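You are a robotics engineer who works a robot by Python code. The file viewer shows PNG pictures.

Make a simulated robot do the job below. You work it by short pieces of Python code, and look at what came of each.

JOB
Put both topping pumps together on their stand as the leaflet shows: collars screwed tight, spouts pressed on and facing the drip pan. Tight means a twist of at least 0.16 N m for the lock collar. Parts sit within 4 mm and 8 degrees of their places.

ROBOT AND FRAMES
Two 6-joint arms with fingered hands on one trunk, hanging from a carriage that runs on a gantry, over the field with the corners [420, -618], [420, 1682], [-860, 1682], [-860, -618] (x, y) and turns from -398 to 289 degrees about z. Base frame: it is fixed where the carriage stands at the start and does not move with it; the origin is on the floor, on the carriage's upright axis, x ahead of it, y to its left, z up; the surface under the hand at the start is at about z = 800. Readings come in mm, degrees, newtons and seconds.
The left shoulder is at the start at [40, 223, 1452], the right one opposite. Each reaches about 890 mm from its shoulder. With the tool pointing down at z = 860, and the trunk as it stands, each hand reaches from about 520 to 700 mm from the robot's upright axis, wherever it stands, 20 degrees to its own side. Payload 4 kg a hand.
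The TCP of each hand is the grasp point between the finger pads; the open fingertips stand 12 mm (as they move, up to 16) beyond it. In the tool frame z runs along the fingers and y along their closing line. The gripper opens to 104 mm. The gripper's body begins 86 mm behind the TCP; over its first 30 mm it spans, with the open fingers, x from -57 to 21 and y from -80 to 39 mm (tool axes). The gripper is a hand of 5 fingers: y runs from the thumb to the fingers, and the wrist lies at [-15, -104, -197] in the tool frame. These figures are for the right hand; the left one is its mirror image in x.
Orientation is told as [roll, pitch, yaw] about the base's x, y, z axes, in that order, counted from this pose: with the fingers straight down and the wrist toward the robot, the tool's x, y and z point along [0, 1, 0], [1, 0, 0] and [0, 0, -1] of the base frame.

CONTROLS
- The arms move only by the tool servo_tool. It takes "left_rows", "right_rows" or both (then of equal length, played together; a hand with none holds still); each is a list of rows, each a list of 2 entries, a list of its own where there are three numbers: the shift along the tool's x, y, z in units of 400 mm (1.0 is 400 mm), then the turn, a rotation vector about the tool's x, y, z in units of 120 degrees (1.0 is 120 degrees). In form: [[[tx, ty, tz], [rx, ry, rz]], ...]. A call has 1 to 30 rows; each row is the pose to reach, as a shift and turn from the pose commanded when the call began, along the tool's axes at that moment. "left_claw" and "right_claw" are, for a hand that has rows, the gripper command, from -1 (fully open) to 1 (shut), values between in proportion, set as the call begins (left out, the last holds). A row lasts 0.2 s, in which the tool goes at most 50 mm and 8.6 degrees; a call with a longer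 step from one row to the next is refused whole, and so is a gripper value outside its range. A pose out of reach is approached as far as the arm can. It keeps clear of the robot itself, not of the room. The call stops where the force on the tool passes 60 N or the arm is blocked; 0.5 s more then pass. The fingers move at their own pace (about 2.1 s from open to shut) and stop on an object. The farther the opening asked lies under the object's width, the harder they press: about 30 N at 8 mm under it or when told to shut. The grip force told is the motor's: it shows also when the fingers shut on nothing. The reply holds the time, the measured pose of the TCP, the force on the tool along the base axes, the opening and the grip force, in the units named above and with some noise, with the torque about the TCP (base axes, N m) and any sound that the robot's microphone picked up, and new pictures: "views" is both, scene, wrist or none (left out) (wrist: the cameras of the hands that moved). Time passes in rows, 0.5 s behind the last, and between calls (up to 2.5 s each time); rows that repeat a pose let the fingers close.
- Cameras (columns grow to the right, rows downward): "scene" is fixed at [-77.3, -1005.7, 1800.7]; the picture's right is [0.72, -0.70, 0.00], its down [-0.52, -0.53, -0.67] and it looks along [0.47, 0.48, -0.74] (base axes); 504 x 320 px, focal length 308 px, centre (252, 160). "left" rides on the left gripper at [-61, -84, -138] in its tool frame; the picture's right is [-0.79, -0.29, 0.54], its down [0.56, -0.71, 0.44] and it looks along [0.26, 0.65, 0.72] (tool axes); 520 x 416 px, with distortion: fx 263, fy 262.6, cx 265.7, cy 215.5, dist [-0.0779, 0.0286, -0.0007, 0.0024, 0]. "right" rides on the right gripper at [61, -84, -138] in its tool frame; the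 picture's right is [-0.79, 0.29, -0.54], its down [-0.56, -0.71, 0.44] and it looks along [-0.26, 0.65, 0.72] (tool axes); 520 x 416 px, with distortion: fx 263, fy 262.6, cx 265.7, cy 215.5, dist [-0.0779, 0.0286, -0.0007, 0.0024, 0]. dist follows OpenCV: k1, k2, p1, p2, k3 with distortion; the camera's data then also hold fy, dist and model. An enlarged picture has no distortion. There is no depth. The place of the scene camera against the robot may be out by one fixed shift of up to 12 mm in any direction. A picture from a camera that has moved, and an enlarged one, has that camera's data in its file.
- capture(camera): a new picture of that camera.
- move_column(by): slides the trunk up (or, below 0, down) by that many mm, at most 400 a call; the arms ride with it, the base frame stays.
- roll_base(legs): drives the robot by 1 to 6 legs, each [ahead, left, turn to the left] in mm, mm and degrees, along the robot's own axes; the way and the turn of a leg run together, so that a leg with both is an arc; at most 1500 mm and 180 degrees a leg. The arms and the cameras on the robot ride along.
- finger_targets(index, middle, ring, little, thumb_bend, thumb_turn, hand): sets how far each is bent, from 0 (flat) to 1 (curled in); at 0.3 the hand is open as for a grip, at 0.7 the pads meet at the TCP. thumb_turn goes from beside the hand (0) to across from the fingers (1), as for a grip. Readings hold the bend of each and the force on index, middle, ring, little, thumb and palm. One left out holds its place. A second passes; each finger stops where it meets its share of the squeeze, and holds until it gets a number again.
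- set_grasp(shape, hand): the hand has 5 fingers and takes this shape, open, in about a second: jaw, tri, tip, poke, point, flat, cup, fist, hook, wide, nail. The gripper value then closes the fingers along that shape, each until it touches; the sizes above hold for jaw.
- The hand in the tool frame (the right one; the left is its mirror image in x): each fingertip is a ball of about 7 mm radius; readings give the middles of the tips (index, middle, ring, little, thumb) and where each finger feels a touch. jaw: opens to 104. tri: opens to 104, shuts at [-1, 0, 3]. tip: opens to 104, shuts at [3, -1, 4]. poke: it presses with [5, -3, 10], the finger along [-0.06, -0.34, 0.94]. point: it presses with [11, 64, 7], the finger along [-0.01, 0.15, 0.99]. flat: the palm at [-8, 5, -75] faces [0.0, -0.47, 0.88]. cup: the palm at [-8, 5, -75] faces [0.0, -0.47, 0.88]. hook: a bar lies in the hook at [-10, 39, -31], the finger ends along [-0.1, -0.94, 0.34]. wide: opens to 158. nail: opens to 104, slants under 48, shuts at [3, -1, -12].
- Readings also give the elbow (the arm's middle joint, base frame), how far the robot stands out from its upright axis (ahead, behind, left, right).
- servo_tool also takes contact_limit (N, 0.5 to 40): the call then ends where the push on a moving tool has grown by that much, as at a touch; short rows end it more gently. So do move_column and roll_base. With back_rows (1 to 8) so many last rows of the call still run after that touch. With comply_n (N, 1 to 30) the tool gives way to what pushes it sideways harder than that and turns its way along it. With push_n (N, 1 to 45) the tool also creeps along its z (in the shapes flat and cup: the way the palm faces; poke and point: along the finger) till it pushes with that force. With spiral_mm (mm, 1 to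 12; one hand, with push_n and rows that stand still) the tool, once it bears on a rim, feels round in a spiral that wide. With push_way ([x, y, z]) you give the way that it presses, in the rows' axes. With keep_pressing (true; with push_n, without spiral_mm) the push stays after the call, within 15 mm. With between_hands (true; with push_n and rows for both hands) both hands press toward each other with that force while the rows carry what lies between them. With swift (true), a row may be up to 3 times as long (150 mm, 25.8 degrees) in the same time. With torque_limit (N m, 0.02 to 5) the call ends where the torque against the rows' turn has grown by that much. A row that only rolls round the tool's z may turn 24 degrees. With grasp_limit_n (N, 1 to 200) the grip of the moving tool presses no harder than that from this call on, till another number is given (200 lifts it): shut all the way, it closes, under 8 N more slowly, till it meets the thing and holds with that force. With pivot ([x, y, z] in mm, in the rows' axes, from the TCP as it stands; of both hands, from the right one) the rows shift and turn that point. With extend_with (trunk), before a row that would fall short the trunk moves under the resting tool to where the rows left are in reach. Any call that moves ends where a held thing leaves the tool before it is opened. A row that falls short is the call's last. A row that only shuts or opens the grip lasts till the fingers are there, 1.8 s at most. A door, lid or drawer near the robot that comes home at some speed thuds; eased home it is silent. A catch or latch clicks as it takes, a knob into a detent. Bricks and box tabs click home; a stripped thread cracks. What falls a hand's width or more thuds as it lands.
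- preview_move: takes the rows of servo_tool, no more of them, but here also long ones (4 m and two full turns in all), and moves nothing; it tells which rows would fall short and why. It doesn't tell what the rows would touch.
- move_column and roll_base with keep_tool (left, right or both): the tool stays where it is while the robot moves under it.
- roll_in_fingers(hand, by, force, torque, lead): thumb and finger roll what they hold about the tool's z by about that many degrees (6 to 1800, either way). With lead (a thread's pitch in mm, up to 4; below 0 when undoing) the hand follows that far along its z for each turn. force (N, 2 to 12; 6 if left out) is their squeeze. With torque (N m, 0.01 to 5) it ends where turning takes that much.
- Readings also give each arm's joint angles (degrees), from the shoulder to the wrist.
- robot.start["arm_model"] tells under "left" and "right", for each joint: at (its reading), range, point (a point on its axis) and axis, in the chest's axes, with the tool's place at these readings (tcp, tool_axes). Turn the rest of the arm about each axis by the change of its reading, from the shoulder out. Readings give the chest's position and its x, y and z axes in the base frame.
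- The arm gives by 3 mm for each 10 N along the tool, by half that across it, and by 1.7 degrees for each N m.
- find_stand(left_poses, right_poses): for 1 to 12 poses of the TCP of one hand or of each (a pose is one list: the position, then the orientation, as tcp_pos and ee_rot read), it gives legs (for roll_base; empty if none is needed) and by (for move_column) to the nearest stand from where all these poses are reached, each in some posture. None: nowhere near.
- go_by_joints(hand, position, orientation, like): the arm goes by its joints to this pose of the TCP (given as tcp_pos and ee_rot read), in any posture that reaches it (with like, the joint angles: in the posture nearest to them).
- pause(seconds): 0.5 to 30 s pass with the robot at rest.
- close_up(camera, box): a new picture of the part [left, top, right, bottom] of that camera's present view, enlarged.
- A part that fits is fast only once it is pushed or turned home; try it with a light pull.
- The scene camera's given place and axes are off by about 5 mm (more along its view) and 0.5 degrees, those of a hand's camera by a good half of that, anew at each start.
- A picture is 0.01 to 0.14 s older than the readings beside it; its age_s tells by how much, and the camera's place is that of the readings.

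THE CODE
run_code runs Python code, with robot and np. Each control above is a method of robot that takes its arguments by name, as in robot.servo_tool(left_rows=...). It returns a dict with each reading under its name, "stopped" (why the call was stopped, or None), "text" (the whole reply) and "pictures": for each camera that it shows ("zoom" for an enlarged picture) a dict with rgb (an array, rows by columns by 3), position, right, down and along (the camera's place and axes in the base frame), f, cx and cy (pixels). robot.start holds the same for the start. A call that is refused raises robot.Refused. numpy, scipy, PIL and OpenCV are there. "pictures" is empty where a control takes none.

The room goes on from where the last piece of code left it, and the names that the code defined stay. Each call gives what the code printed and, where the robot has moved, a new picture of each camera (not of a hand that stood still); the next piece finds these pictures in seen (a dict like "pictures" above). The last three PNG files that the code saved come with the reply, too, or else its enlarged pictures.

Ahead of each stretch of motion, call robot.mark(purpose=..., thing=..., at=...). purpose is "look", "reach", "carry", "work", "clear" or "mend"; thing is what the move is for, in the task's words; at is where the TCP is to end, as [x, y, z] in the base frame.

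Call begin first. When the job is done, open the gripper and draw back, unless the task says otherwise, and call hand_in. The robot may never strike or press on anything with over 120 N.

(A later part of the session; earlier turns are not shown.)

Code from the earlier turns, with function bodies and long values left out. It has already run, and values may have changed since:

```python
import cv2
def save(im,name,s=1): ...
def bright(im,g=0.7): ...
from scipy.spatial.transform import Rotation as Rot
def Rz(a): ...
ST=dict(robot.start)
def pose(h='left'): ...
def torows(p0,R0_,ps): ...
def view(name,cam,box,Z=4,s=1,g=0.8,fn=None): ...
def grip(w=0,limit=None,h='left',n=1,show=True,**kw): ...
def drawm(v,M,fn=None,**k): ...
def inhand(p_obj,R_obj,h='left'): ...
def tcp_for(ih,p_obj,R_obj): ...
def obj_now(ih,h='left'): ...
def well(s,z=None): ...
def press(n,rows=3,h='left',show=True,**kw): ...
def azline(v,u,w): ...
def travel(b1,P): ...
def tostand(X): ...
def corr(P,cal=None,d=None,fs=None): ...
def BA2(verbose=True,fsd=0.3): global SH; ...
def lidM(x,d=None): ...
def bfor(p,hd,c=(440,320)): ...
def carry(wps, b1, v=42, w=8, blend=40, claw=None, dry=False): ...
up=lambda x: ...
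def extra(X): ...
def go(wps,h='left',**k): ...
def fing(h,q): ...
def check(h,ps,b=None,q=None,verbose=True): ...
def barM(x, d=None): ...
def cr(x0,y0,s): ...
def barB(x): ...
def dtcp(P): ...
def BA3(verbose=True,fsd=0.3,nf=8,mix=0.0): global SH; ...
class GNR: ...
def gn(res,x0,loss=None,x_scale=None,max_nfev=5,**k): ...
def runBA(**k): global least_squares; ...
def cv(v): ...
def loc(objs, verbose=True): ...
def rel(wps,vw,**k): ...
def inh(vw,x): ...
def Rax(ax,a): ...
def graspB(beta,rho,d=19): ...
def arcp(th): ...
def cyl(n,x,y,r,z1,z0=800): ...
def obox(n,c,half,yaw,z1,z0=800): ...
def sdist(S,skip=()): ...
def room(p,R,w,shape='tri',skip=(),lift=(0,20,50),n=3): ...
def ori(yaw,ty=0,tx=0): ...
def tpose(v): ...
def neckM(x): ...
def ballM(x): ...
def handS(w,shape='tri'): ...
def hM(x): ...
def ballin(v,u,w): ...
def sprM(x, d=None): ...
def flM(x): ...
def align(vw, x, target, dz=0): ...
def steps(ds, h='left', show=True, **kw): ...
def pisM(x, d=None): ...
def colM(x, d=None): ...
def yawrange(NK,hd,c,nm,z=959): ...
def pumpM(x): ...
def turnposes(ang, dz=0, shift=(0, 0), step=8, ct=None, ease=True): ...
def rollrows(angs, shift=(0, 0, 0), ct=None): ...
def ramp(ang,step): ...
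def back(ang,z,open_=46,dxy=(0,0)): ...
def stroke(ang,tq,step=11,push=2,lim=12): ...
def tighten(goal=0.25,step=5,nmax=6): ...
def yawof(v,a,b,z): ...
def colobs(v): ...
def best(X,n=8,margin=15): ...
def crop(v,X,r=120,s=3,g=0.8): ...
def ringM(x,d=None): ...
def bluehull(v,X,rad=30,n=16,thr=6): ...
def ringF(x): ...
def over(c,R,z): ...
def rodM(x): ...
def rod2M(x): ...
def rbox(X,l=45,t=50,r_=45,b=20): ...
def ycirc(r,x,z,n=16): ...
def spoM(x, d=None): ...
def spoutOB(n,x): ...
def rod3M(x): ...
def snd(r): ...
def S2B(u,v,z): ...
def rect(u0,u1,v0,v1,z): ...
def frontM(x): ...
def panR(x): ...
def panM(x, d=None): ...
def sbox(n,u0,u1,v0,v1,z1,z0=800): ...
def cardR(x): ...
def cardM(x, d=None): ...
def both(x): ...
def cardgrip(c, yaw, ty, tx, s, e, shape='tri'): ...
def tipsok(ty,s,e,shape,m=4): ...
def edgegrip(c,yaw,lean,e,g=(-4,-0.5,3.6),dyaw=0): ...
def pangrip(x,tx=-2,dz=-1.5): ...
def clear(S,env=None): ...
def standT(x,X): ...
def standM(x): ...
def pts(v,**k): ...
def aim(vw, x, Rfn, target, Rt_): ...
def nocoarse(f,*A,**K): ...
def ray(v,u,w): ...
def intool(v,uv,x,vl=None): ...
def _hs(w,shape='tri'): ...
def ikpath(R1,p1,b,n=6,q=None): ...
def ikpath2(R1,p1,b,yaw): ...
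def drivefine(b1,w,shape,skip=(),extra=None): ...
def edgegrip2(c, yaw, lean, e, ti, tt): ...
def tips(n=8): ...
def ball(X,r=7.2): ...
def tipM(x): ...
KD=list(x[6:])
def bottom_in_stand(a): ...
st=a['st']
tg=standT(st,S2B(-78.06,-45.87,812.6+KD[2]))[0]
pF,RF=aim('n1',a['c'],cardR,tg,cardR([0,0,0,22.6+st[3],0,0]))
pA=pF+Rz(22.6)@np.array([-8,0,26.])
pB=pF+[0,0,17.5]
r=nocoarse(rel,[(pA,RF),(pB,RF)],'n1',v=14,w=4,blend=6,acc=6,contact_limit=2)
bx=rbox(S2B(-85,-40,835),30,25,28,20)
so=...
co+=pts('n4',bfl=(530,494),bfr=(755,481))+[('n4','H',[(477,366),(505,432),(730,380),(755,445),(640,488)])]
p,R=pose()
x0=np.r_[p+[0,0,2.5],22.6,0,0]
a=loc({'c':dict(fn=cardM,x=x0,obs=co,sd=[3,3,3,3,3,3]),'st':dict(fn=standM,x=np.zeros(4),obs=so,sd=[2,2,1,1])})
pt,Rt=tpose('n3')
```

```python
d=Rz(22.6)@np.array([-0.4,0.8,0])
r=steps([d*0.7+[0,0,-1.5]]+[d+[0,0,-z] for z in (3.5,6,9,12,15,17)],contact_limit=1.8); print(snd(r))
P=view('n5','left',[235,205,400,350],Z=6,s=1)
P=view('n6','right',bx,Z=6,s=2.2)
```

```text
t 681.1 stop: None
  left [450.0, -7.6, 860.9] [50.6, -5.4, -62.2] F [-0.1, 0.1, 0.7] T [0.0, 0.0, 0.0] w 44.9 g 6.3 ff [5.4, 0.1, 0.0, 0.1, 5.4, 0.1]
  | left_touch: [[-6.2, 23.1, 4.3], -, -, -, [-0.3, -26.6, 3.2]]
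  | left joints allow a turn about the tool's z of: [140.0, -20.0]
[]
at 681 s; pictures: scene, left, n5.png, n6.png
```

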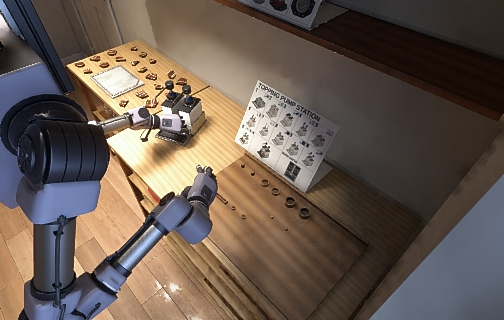

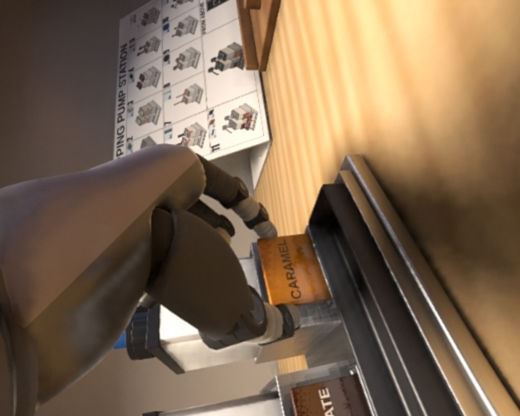

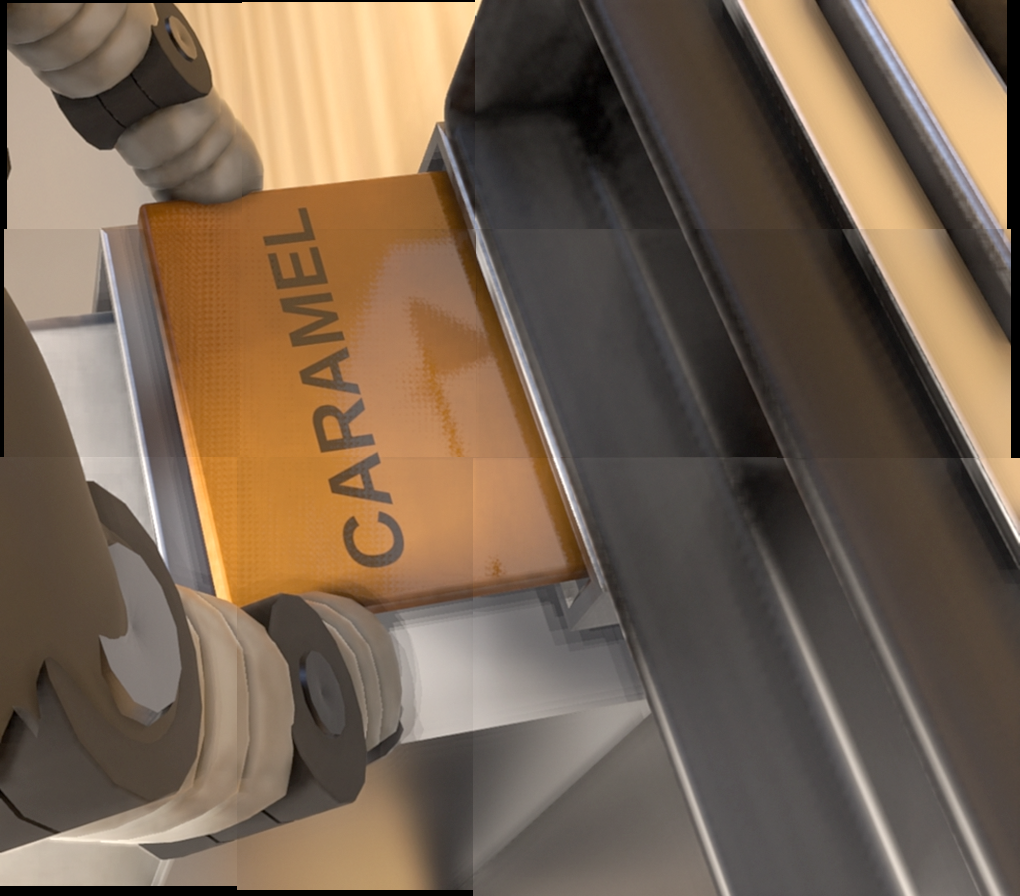

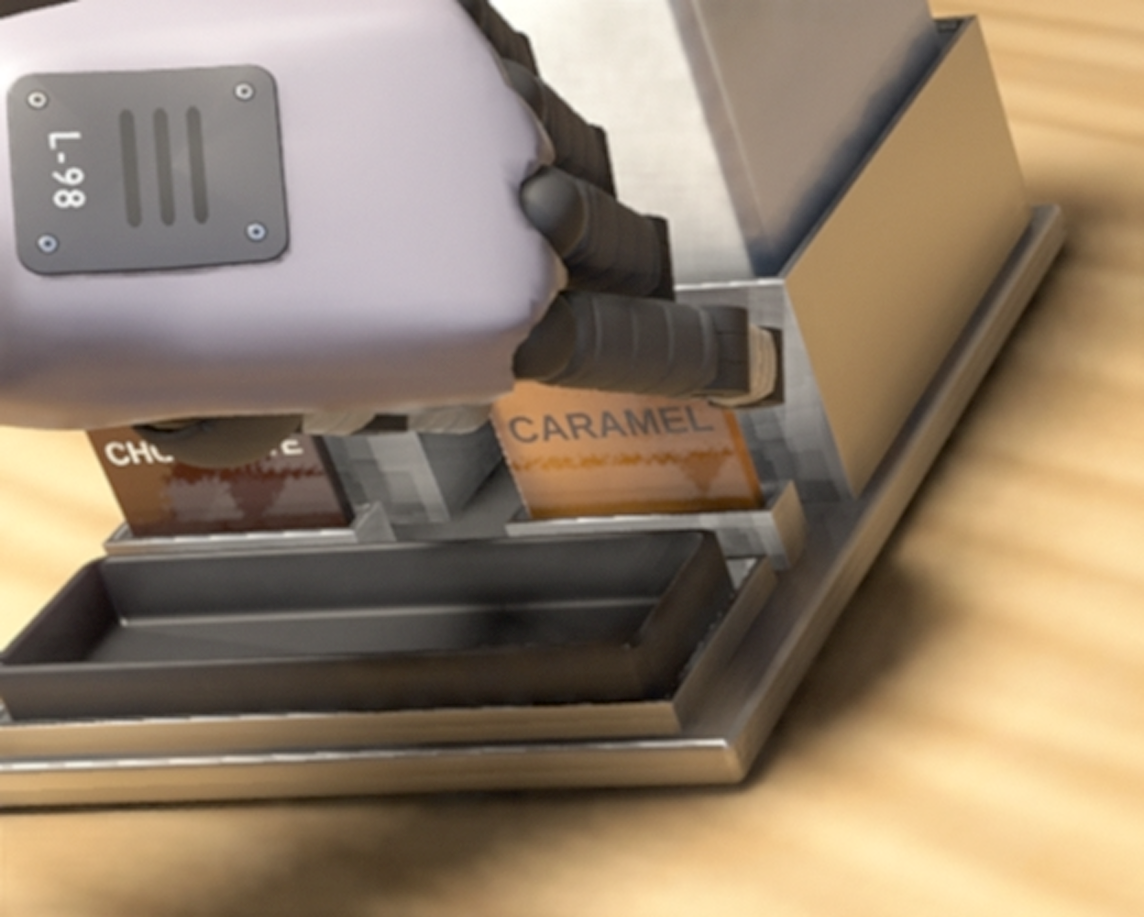

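```python
sbox('cardR',-80.1,-76,-45.9-24.8,-45.9+24.8,862.3,812)
p,R=pose()
pA=p+Rz(22.6)@np.array([-8,0,16.]); pB=p+Rz(22.6)@np.array([-45,0,34.]); pC=p+Rz(22.6)@np.array([-170,0,60.])
robot.mark(purpose='clear',thing='caramel card',at=[float(v) for v in pC])
r=grip(57,n=2); print(snd(r))
p,R=pose()
for q in (p,pA,(pA+pB)/2,pB,(pB*2+pC)/3,pC): print(room(q,R,58,'tip',lift=(0,)))
nocoarse(go,[(pA,R),(pB,R),(pC,R)],v=22,w=4,blend=10,acc=6,dry=True)
print(robot.preview_move(left_rows=torows(p,R,[(pA,R),(pB,R),(pC,R)]))['text'])
P=view('n7','left',[235,205,400,350],Z=6,s=1)
```

```text
t 682.7 stop: None
  left [450.1, -7.5, 861.0] [50.6, -5.4, -62.2] F [0.4, -0.3, -1.2] T [0.01, 0.0, -0.01] w 57.9 g 0.0 ff [0.0, 0.1, 0.1, 0.0, 0.0, 0.1]
  | left joints allow a turn about the tool's z of: [140.0, -20.0]
[]
[(3.8, 'cardR'), (11.0, 'wellR'), (17.6, 'cardL')]
[(8.1, 'cardR'), (19.9, 'wellR'), (25.4, 'cardL')]
[(25.1, 'cardR'), (30.6, 'tubeR'), (37.0, 'cardL')]
[(37.2, 'tubeR'), (44.7, 'cardR'), (52.0, 'panS')]
[(60.3, 'tubeR'), (68.2, 'panS'), (81.2, 'plate')]
[(133.0, 'tubeR'), (136.9, 'panS'), (141.7, 'plate')]
check left n 12 ikerr 0.1 margin 29 dq 5 j2min 6 clear (67.0, 'table', 17) q [-31.6   6.3   0.  115.5  37.9 -24.6 -96.1]
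every row is in reach
left fingertips at the last pose, as now bent (base frame): [[309.0, -106.0, 914.0], [264.0, -81.0, 958.0], [264.0, -76.0, 976.0], [268.0, -70.0, 991.0], [279.0, -41.0, 915.0]]
every row is in reach
left fingertips at the last pose, as now bent (base frame): [[309.0, -106.0, 914.0], [264.0, -81.0, 958.0], [264.0, -76.0, 976.0], [268.0, -70.0, 991.0], [279.0, -41.0, 915.0]]
at 683 s; pictures: scene, left, n7.png
```

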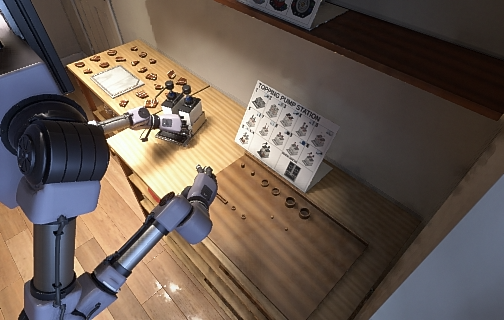

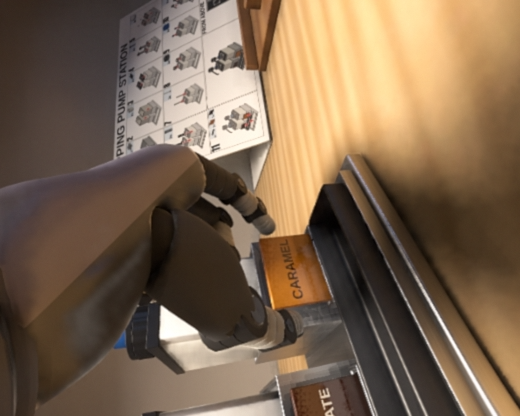

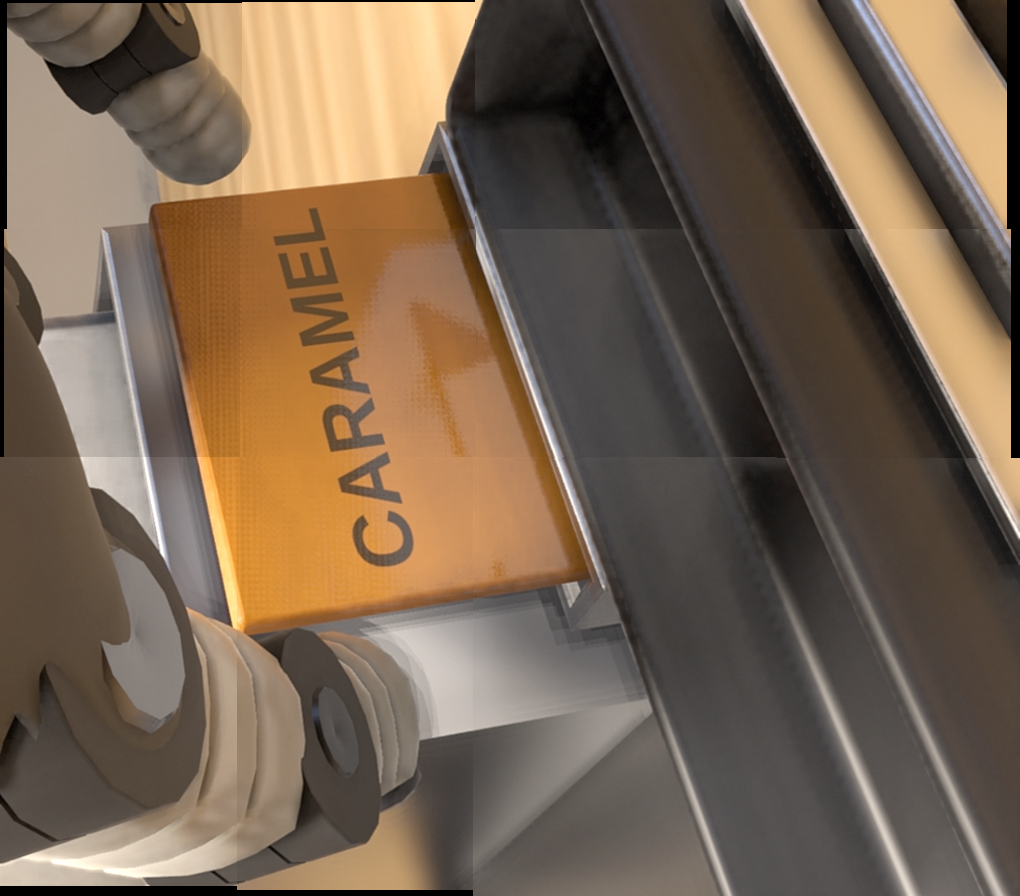

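```python
pC=p+Rz(22.6)@np.array([-165,25,60.])
robot.mark(purpose='clear',thing='caramel card',at=[float(v) for v in pC])
r=nocoarse(go,[(pA,R),(pB,R),(pC,R)],v=20,w=4,blend=8,acc=6); print(snd(r))
bx2=rbox(S2B(-40,0,915),55,55,50,55); P=view('f1','right',bx2,Z=6,s=1.5)
P=view('f2','left',[120,200,400,410],Z=4,s=1)
P=view('f3','scene',[145,70,220,155],Z=6,s=1.8)
```

```text
t 685.7 stop: None
  left [288.1, -48.0, 919.7] [50.4, -5.3, -62.3] F [-0.5, 0.2, -0.5] T [-0.03, 0.01, 0.04] w 58.0 g 0.1 ff [0.1, 0.0, 0.0, 0.0, 0.1, 0.1]
  | left joints allow a turn about the tool's z of: [100.0, -30.0]
   err [-0.1 -0.2 -1.3] ang 0.25
[]
[164.5 201.4]
at 686 s; pictures: scene, left, f1.png, f2.png, f3.png
```

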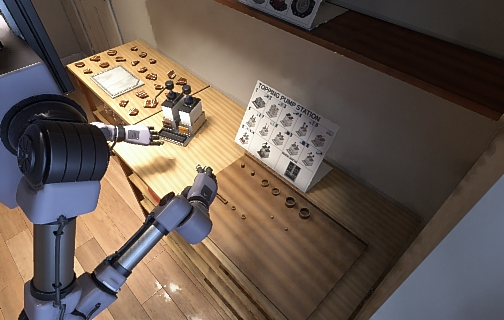

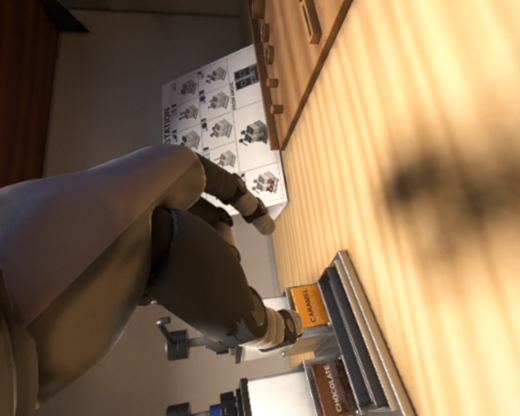

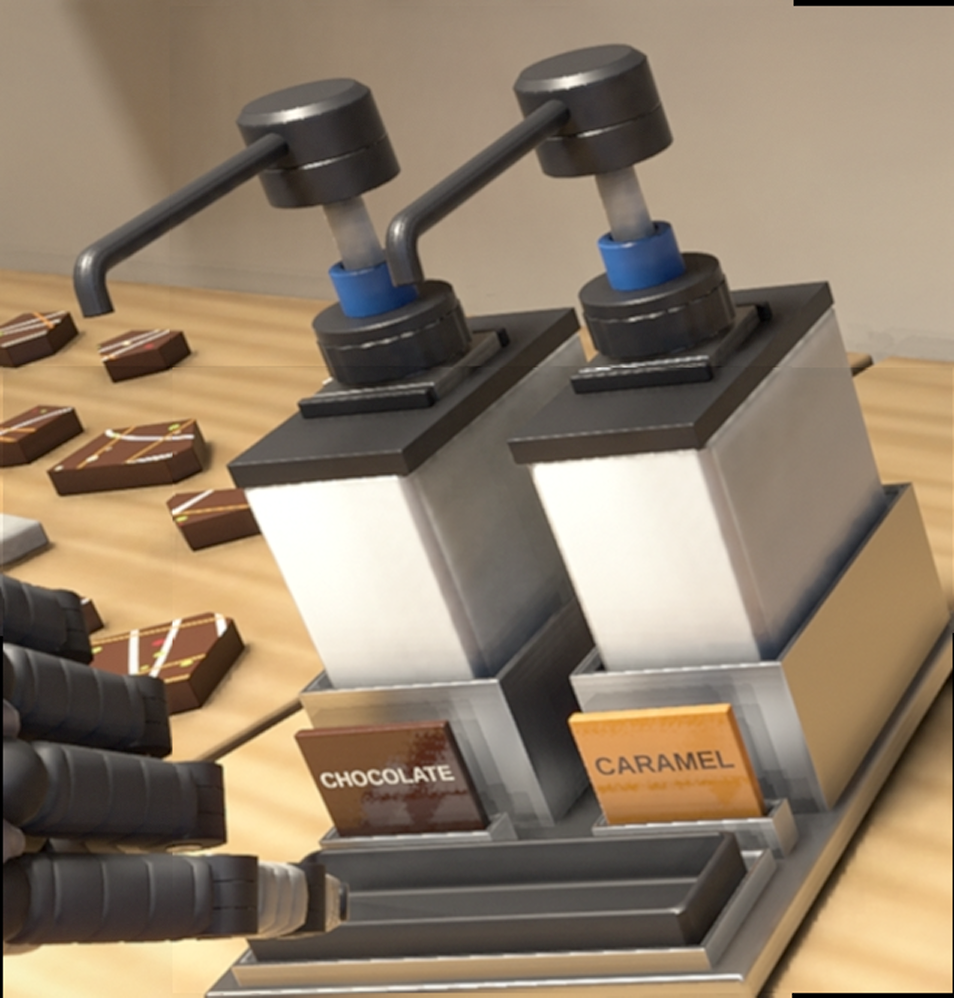

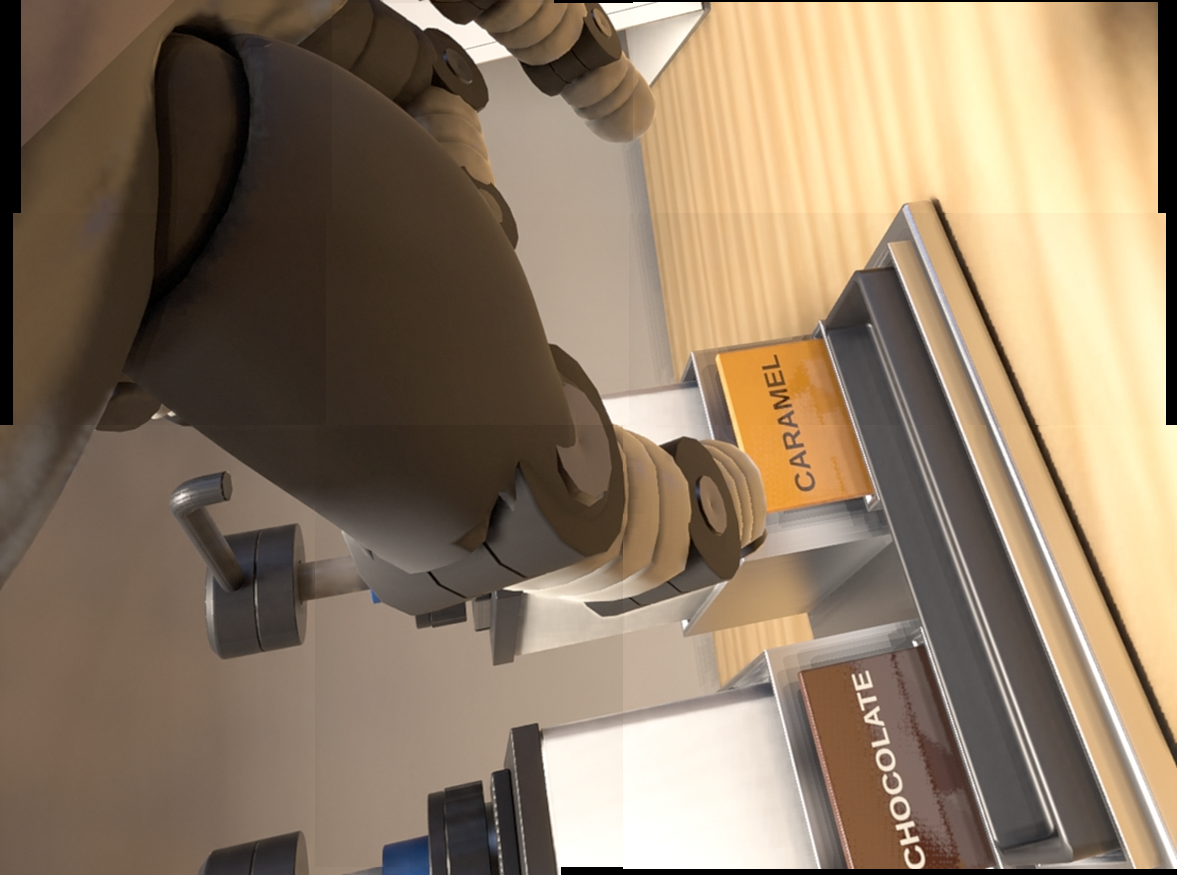

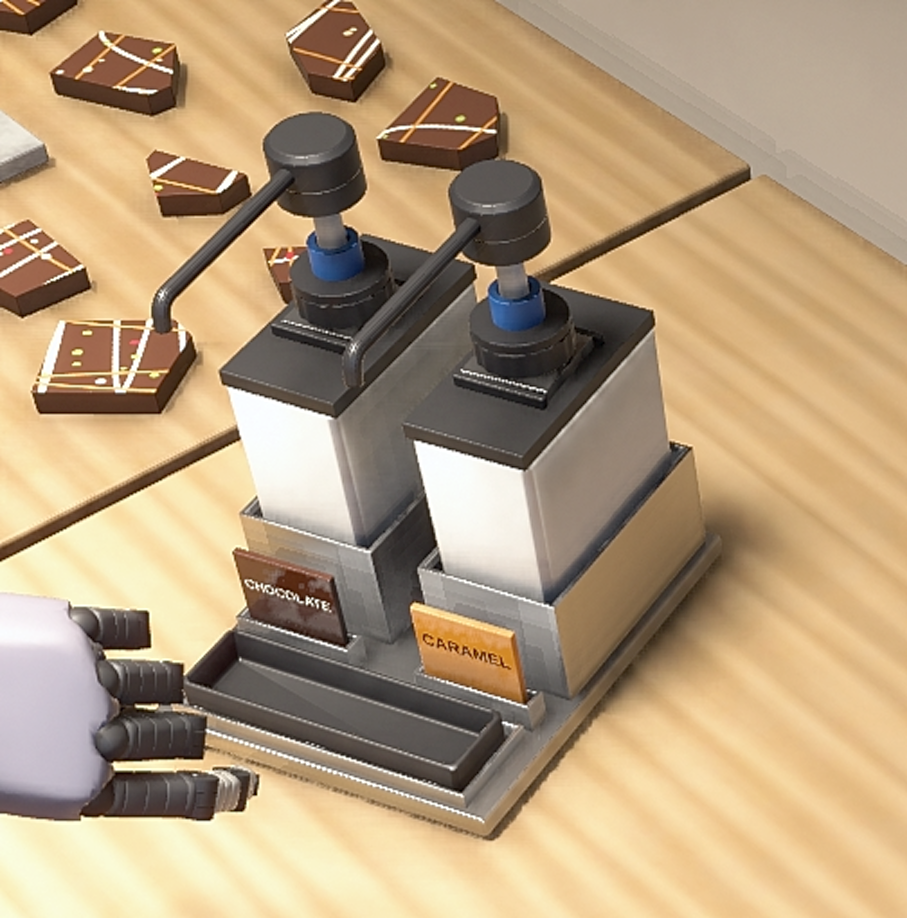

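```python
P=view('f4','scene',[228,72,345,198],Z=6,s=1.5)
P=view('f5','left',[225,60,295,205],Z=6,s=1.3)
im=np.rot90(bright(P['rgb'],0.9),-1); save(np.ascontiguousarray(im),'f5.png')
s0=robot.start['pictures']['scene']['rgb']; s1=robot.capture(camera='scene')['pictures']['scene']['rgb']
save(cv2.resize(np.vstack([s0,s1]),None,fx=2,fy=2,interpolation=cv2.INTER_CUBIC),'f6.png')
print(ST['right_tcp_pos'],ST['right_gripper_width'],ST['left_gripper_width'])
```

```text
[200.0, -441.9, 1058.7] 103.9 58.0
at 686 s; pictures: f4.png, f5.png, f6.png
```

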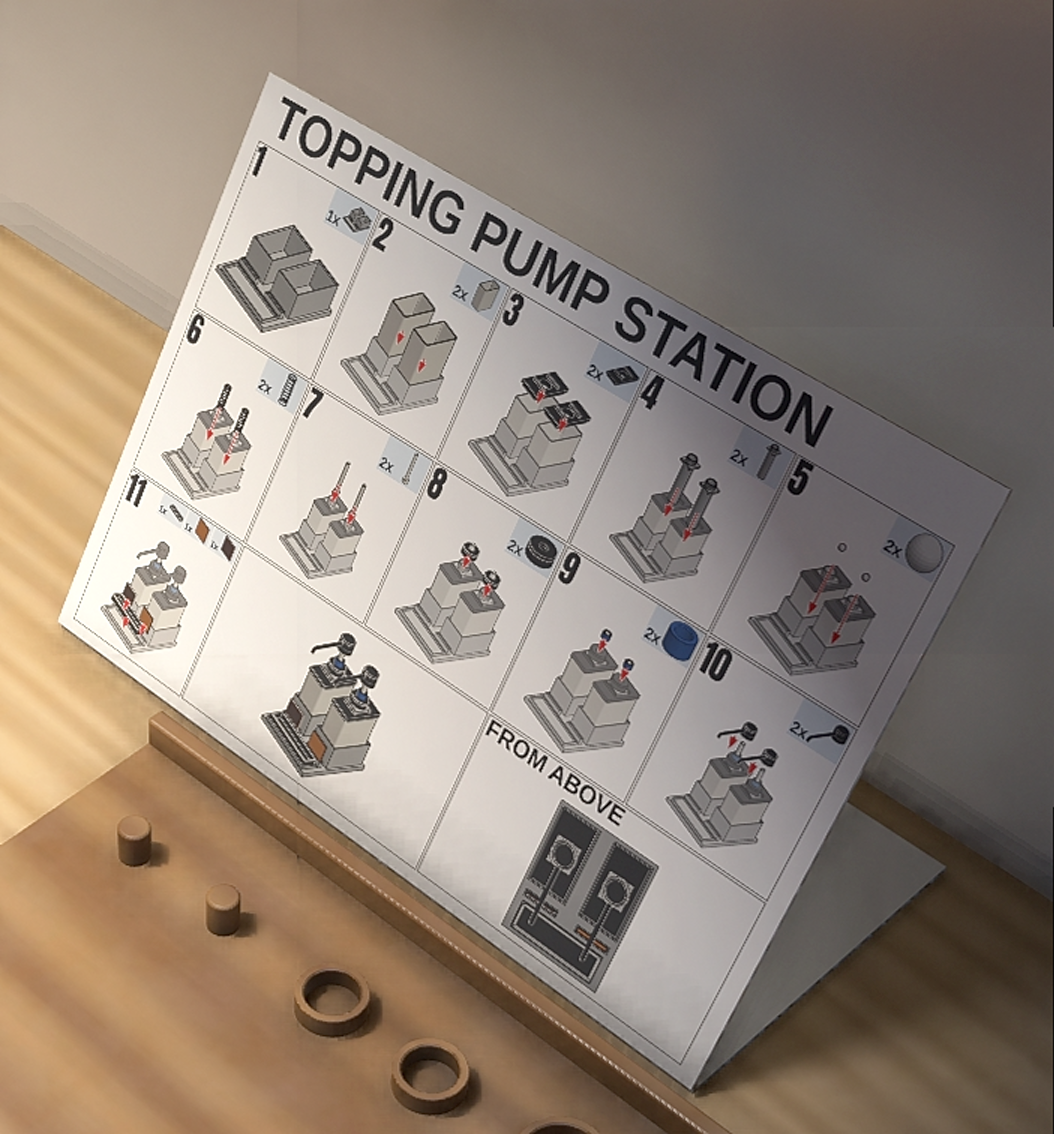

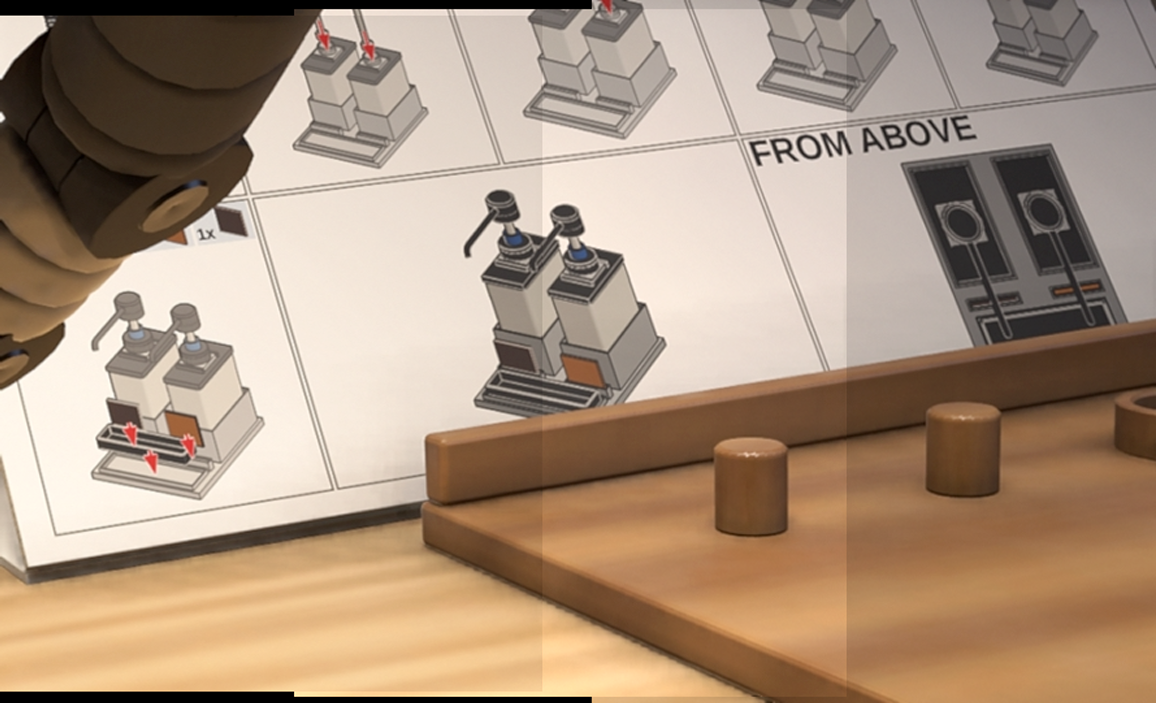

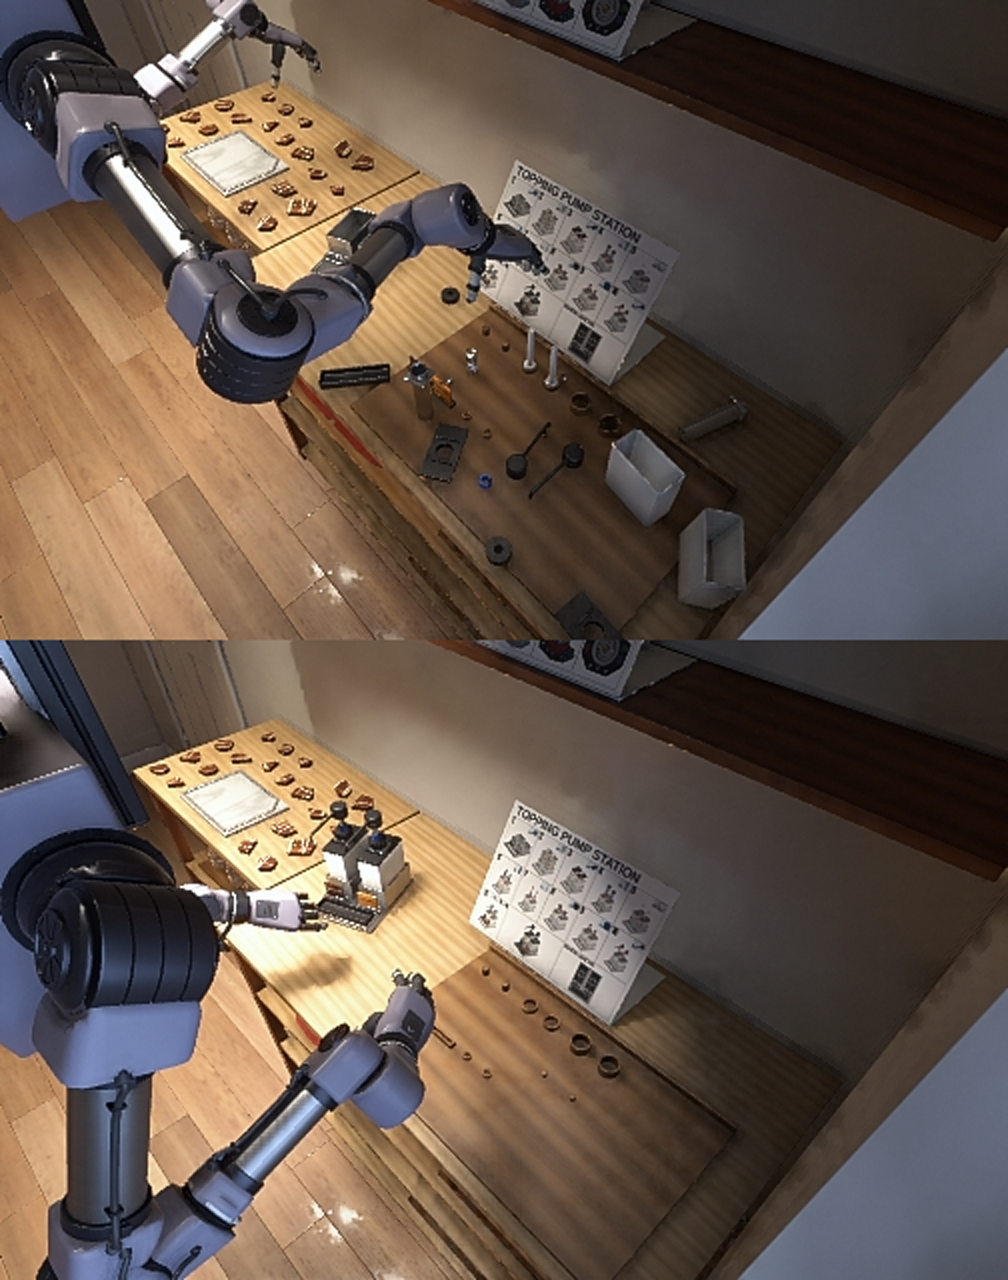

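Request:
hand_in()

```text
Handed in.
```

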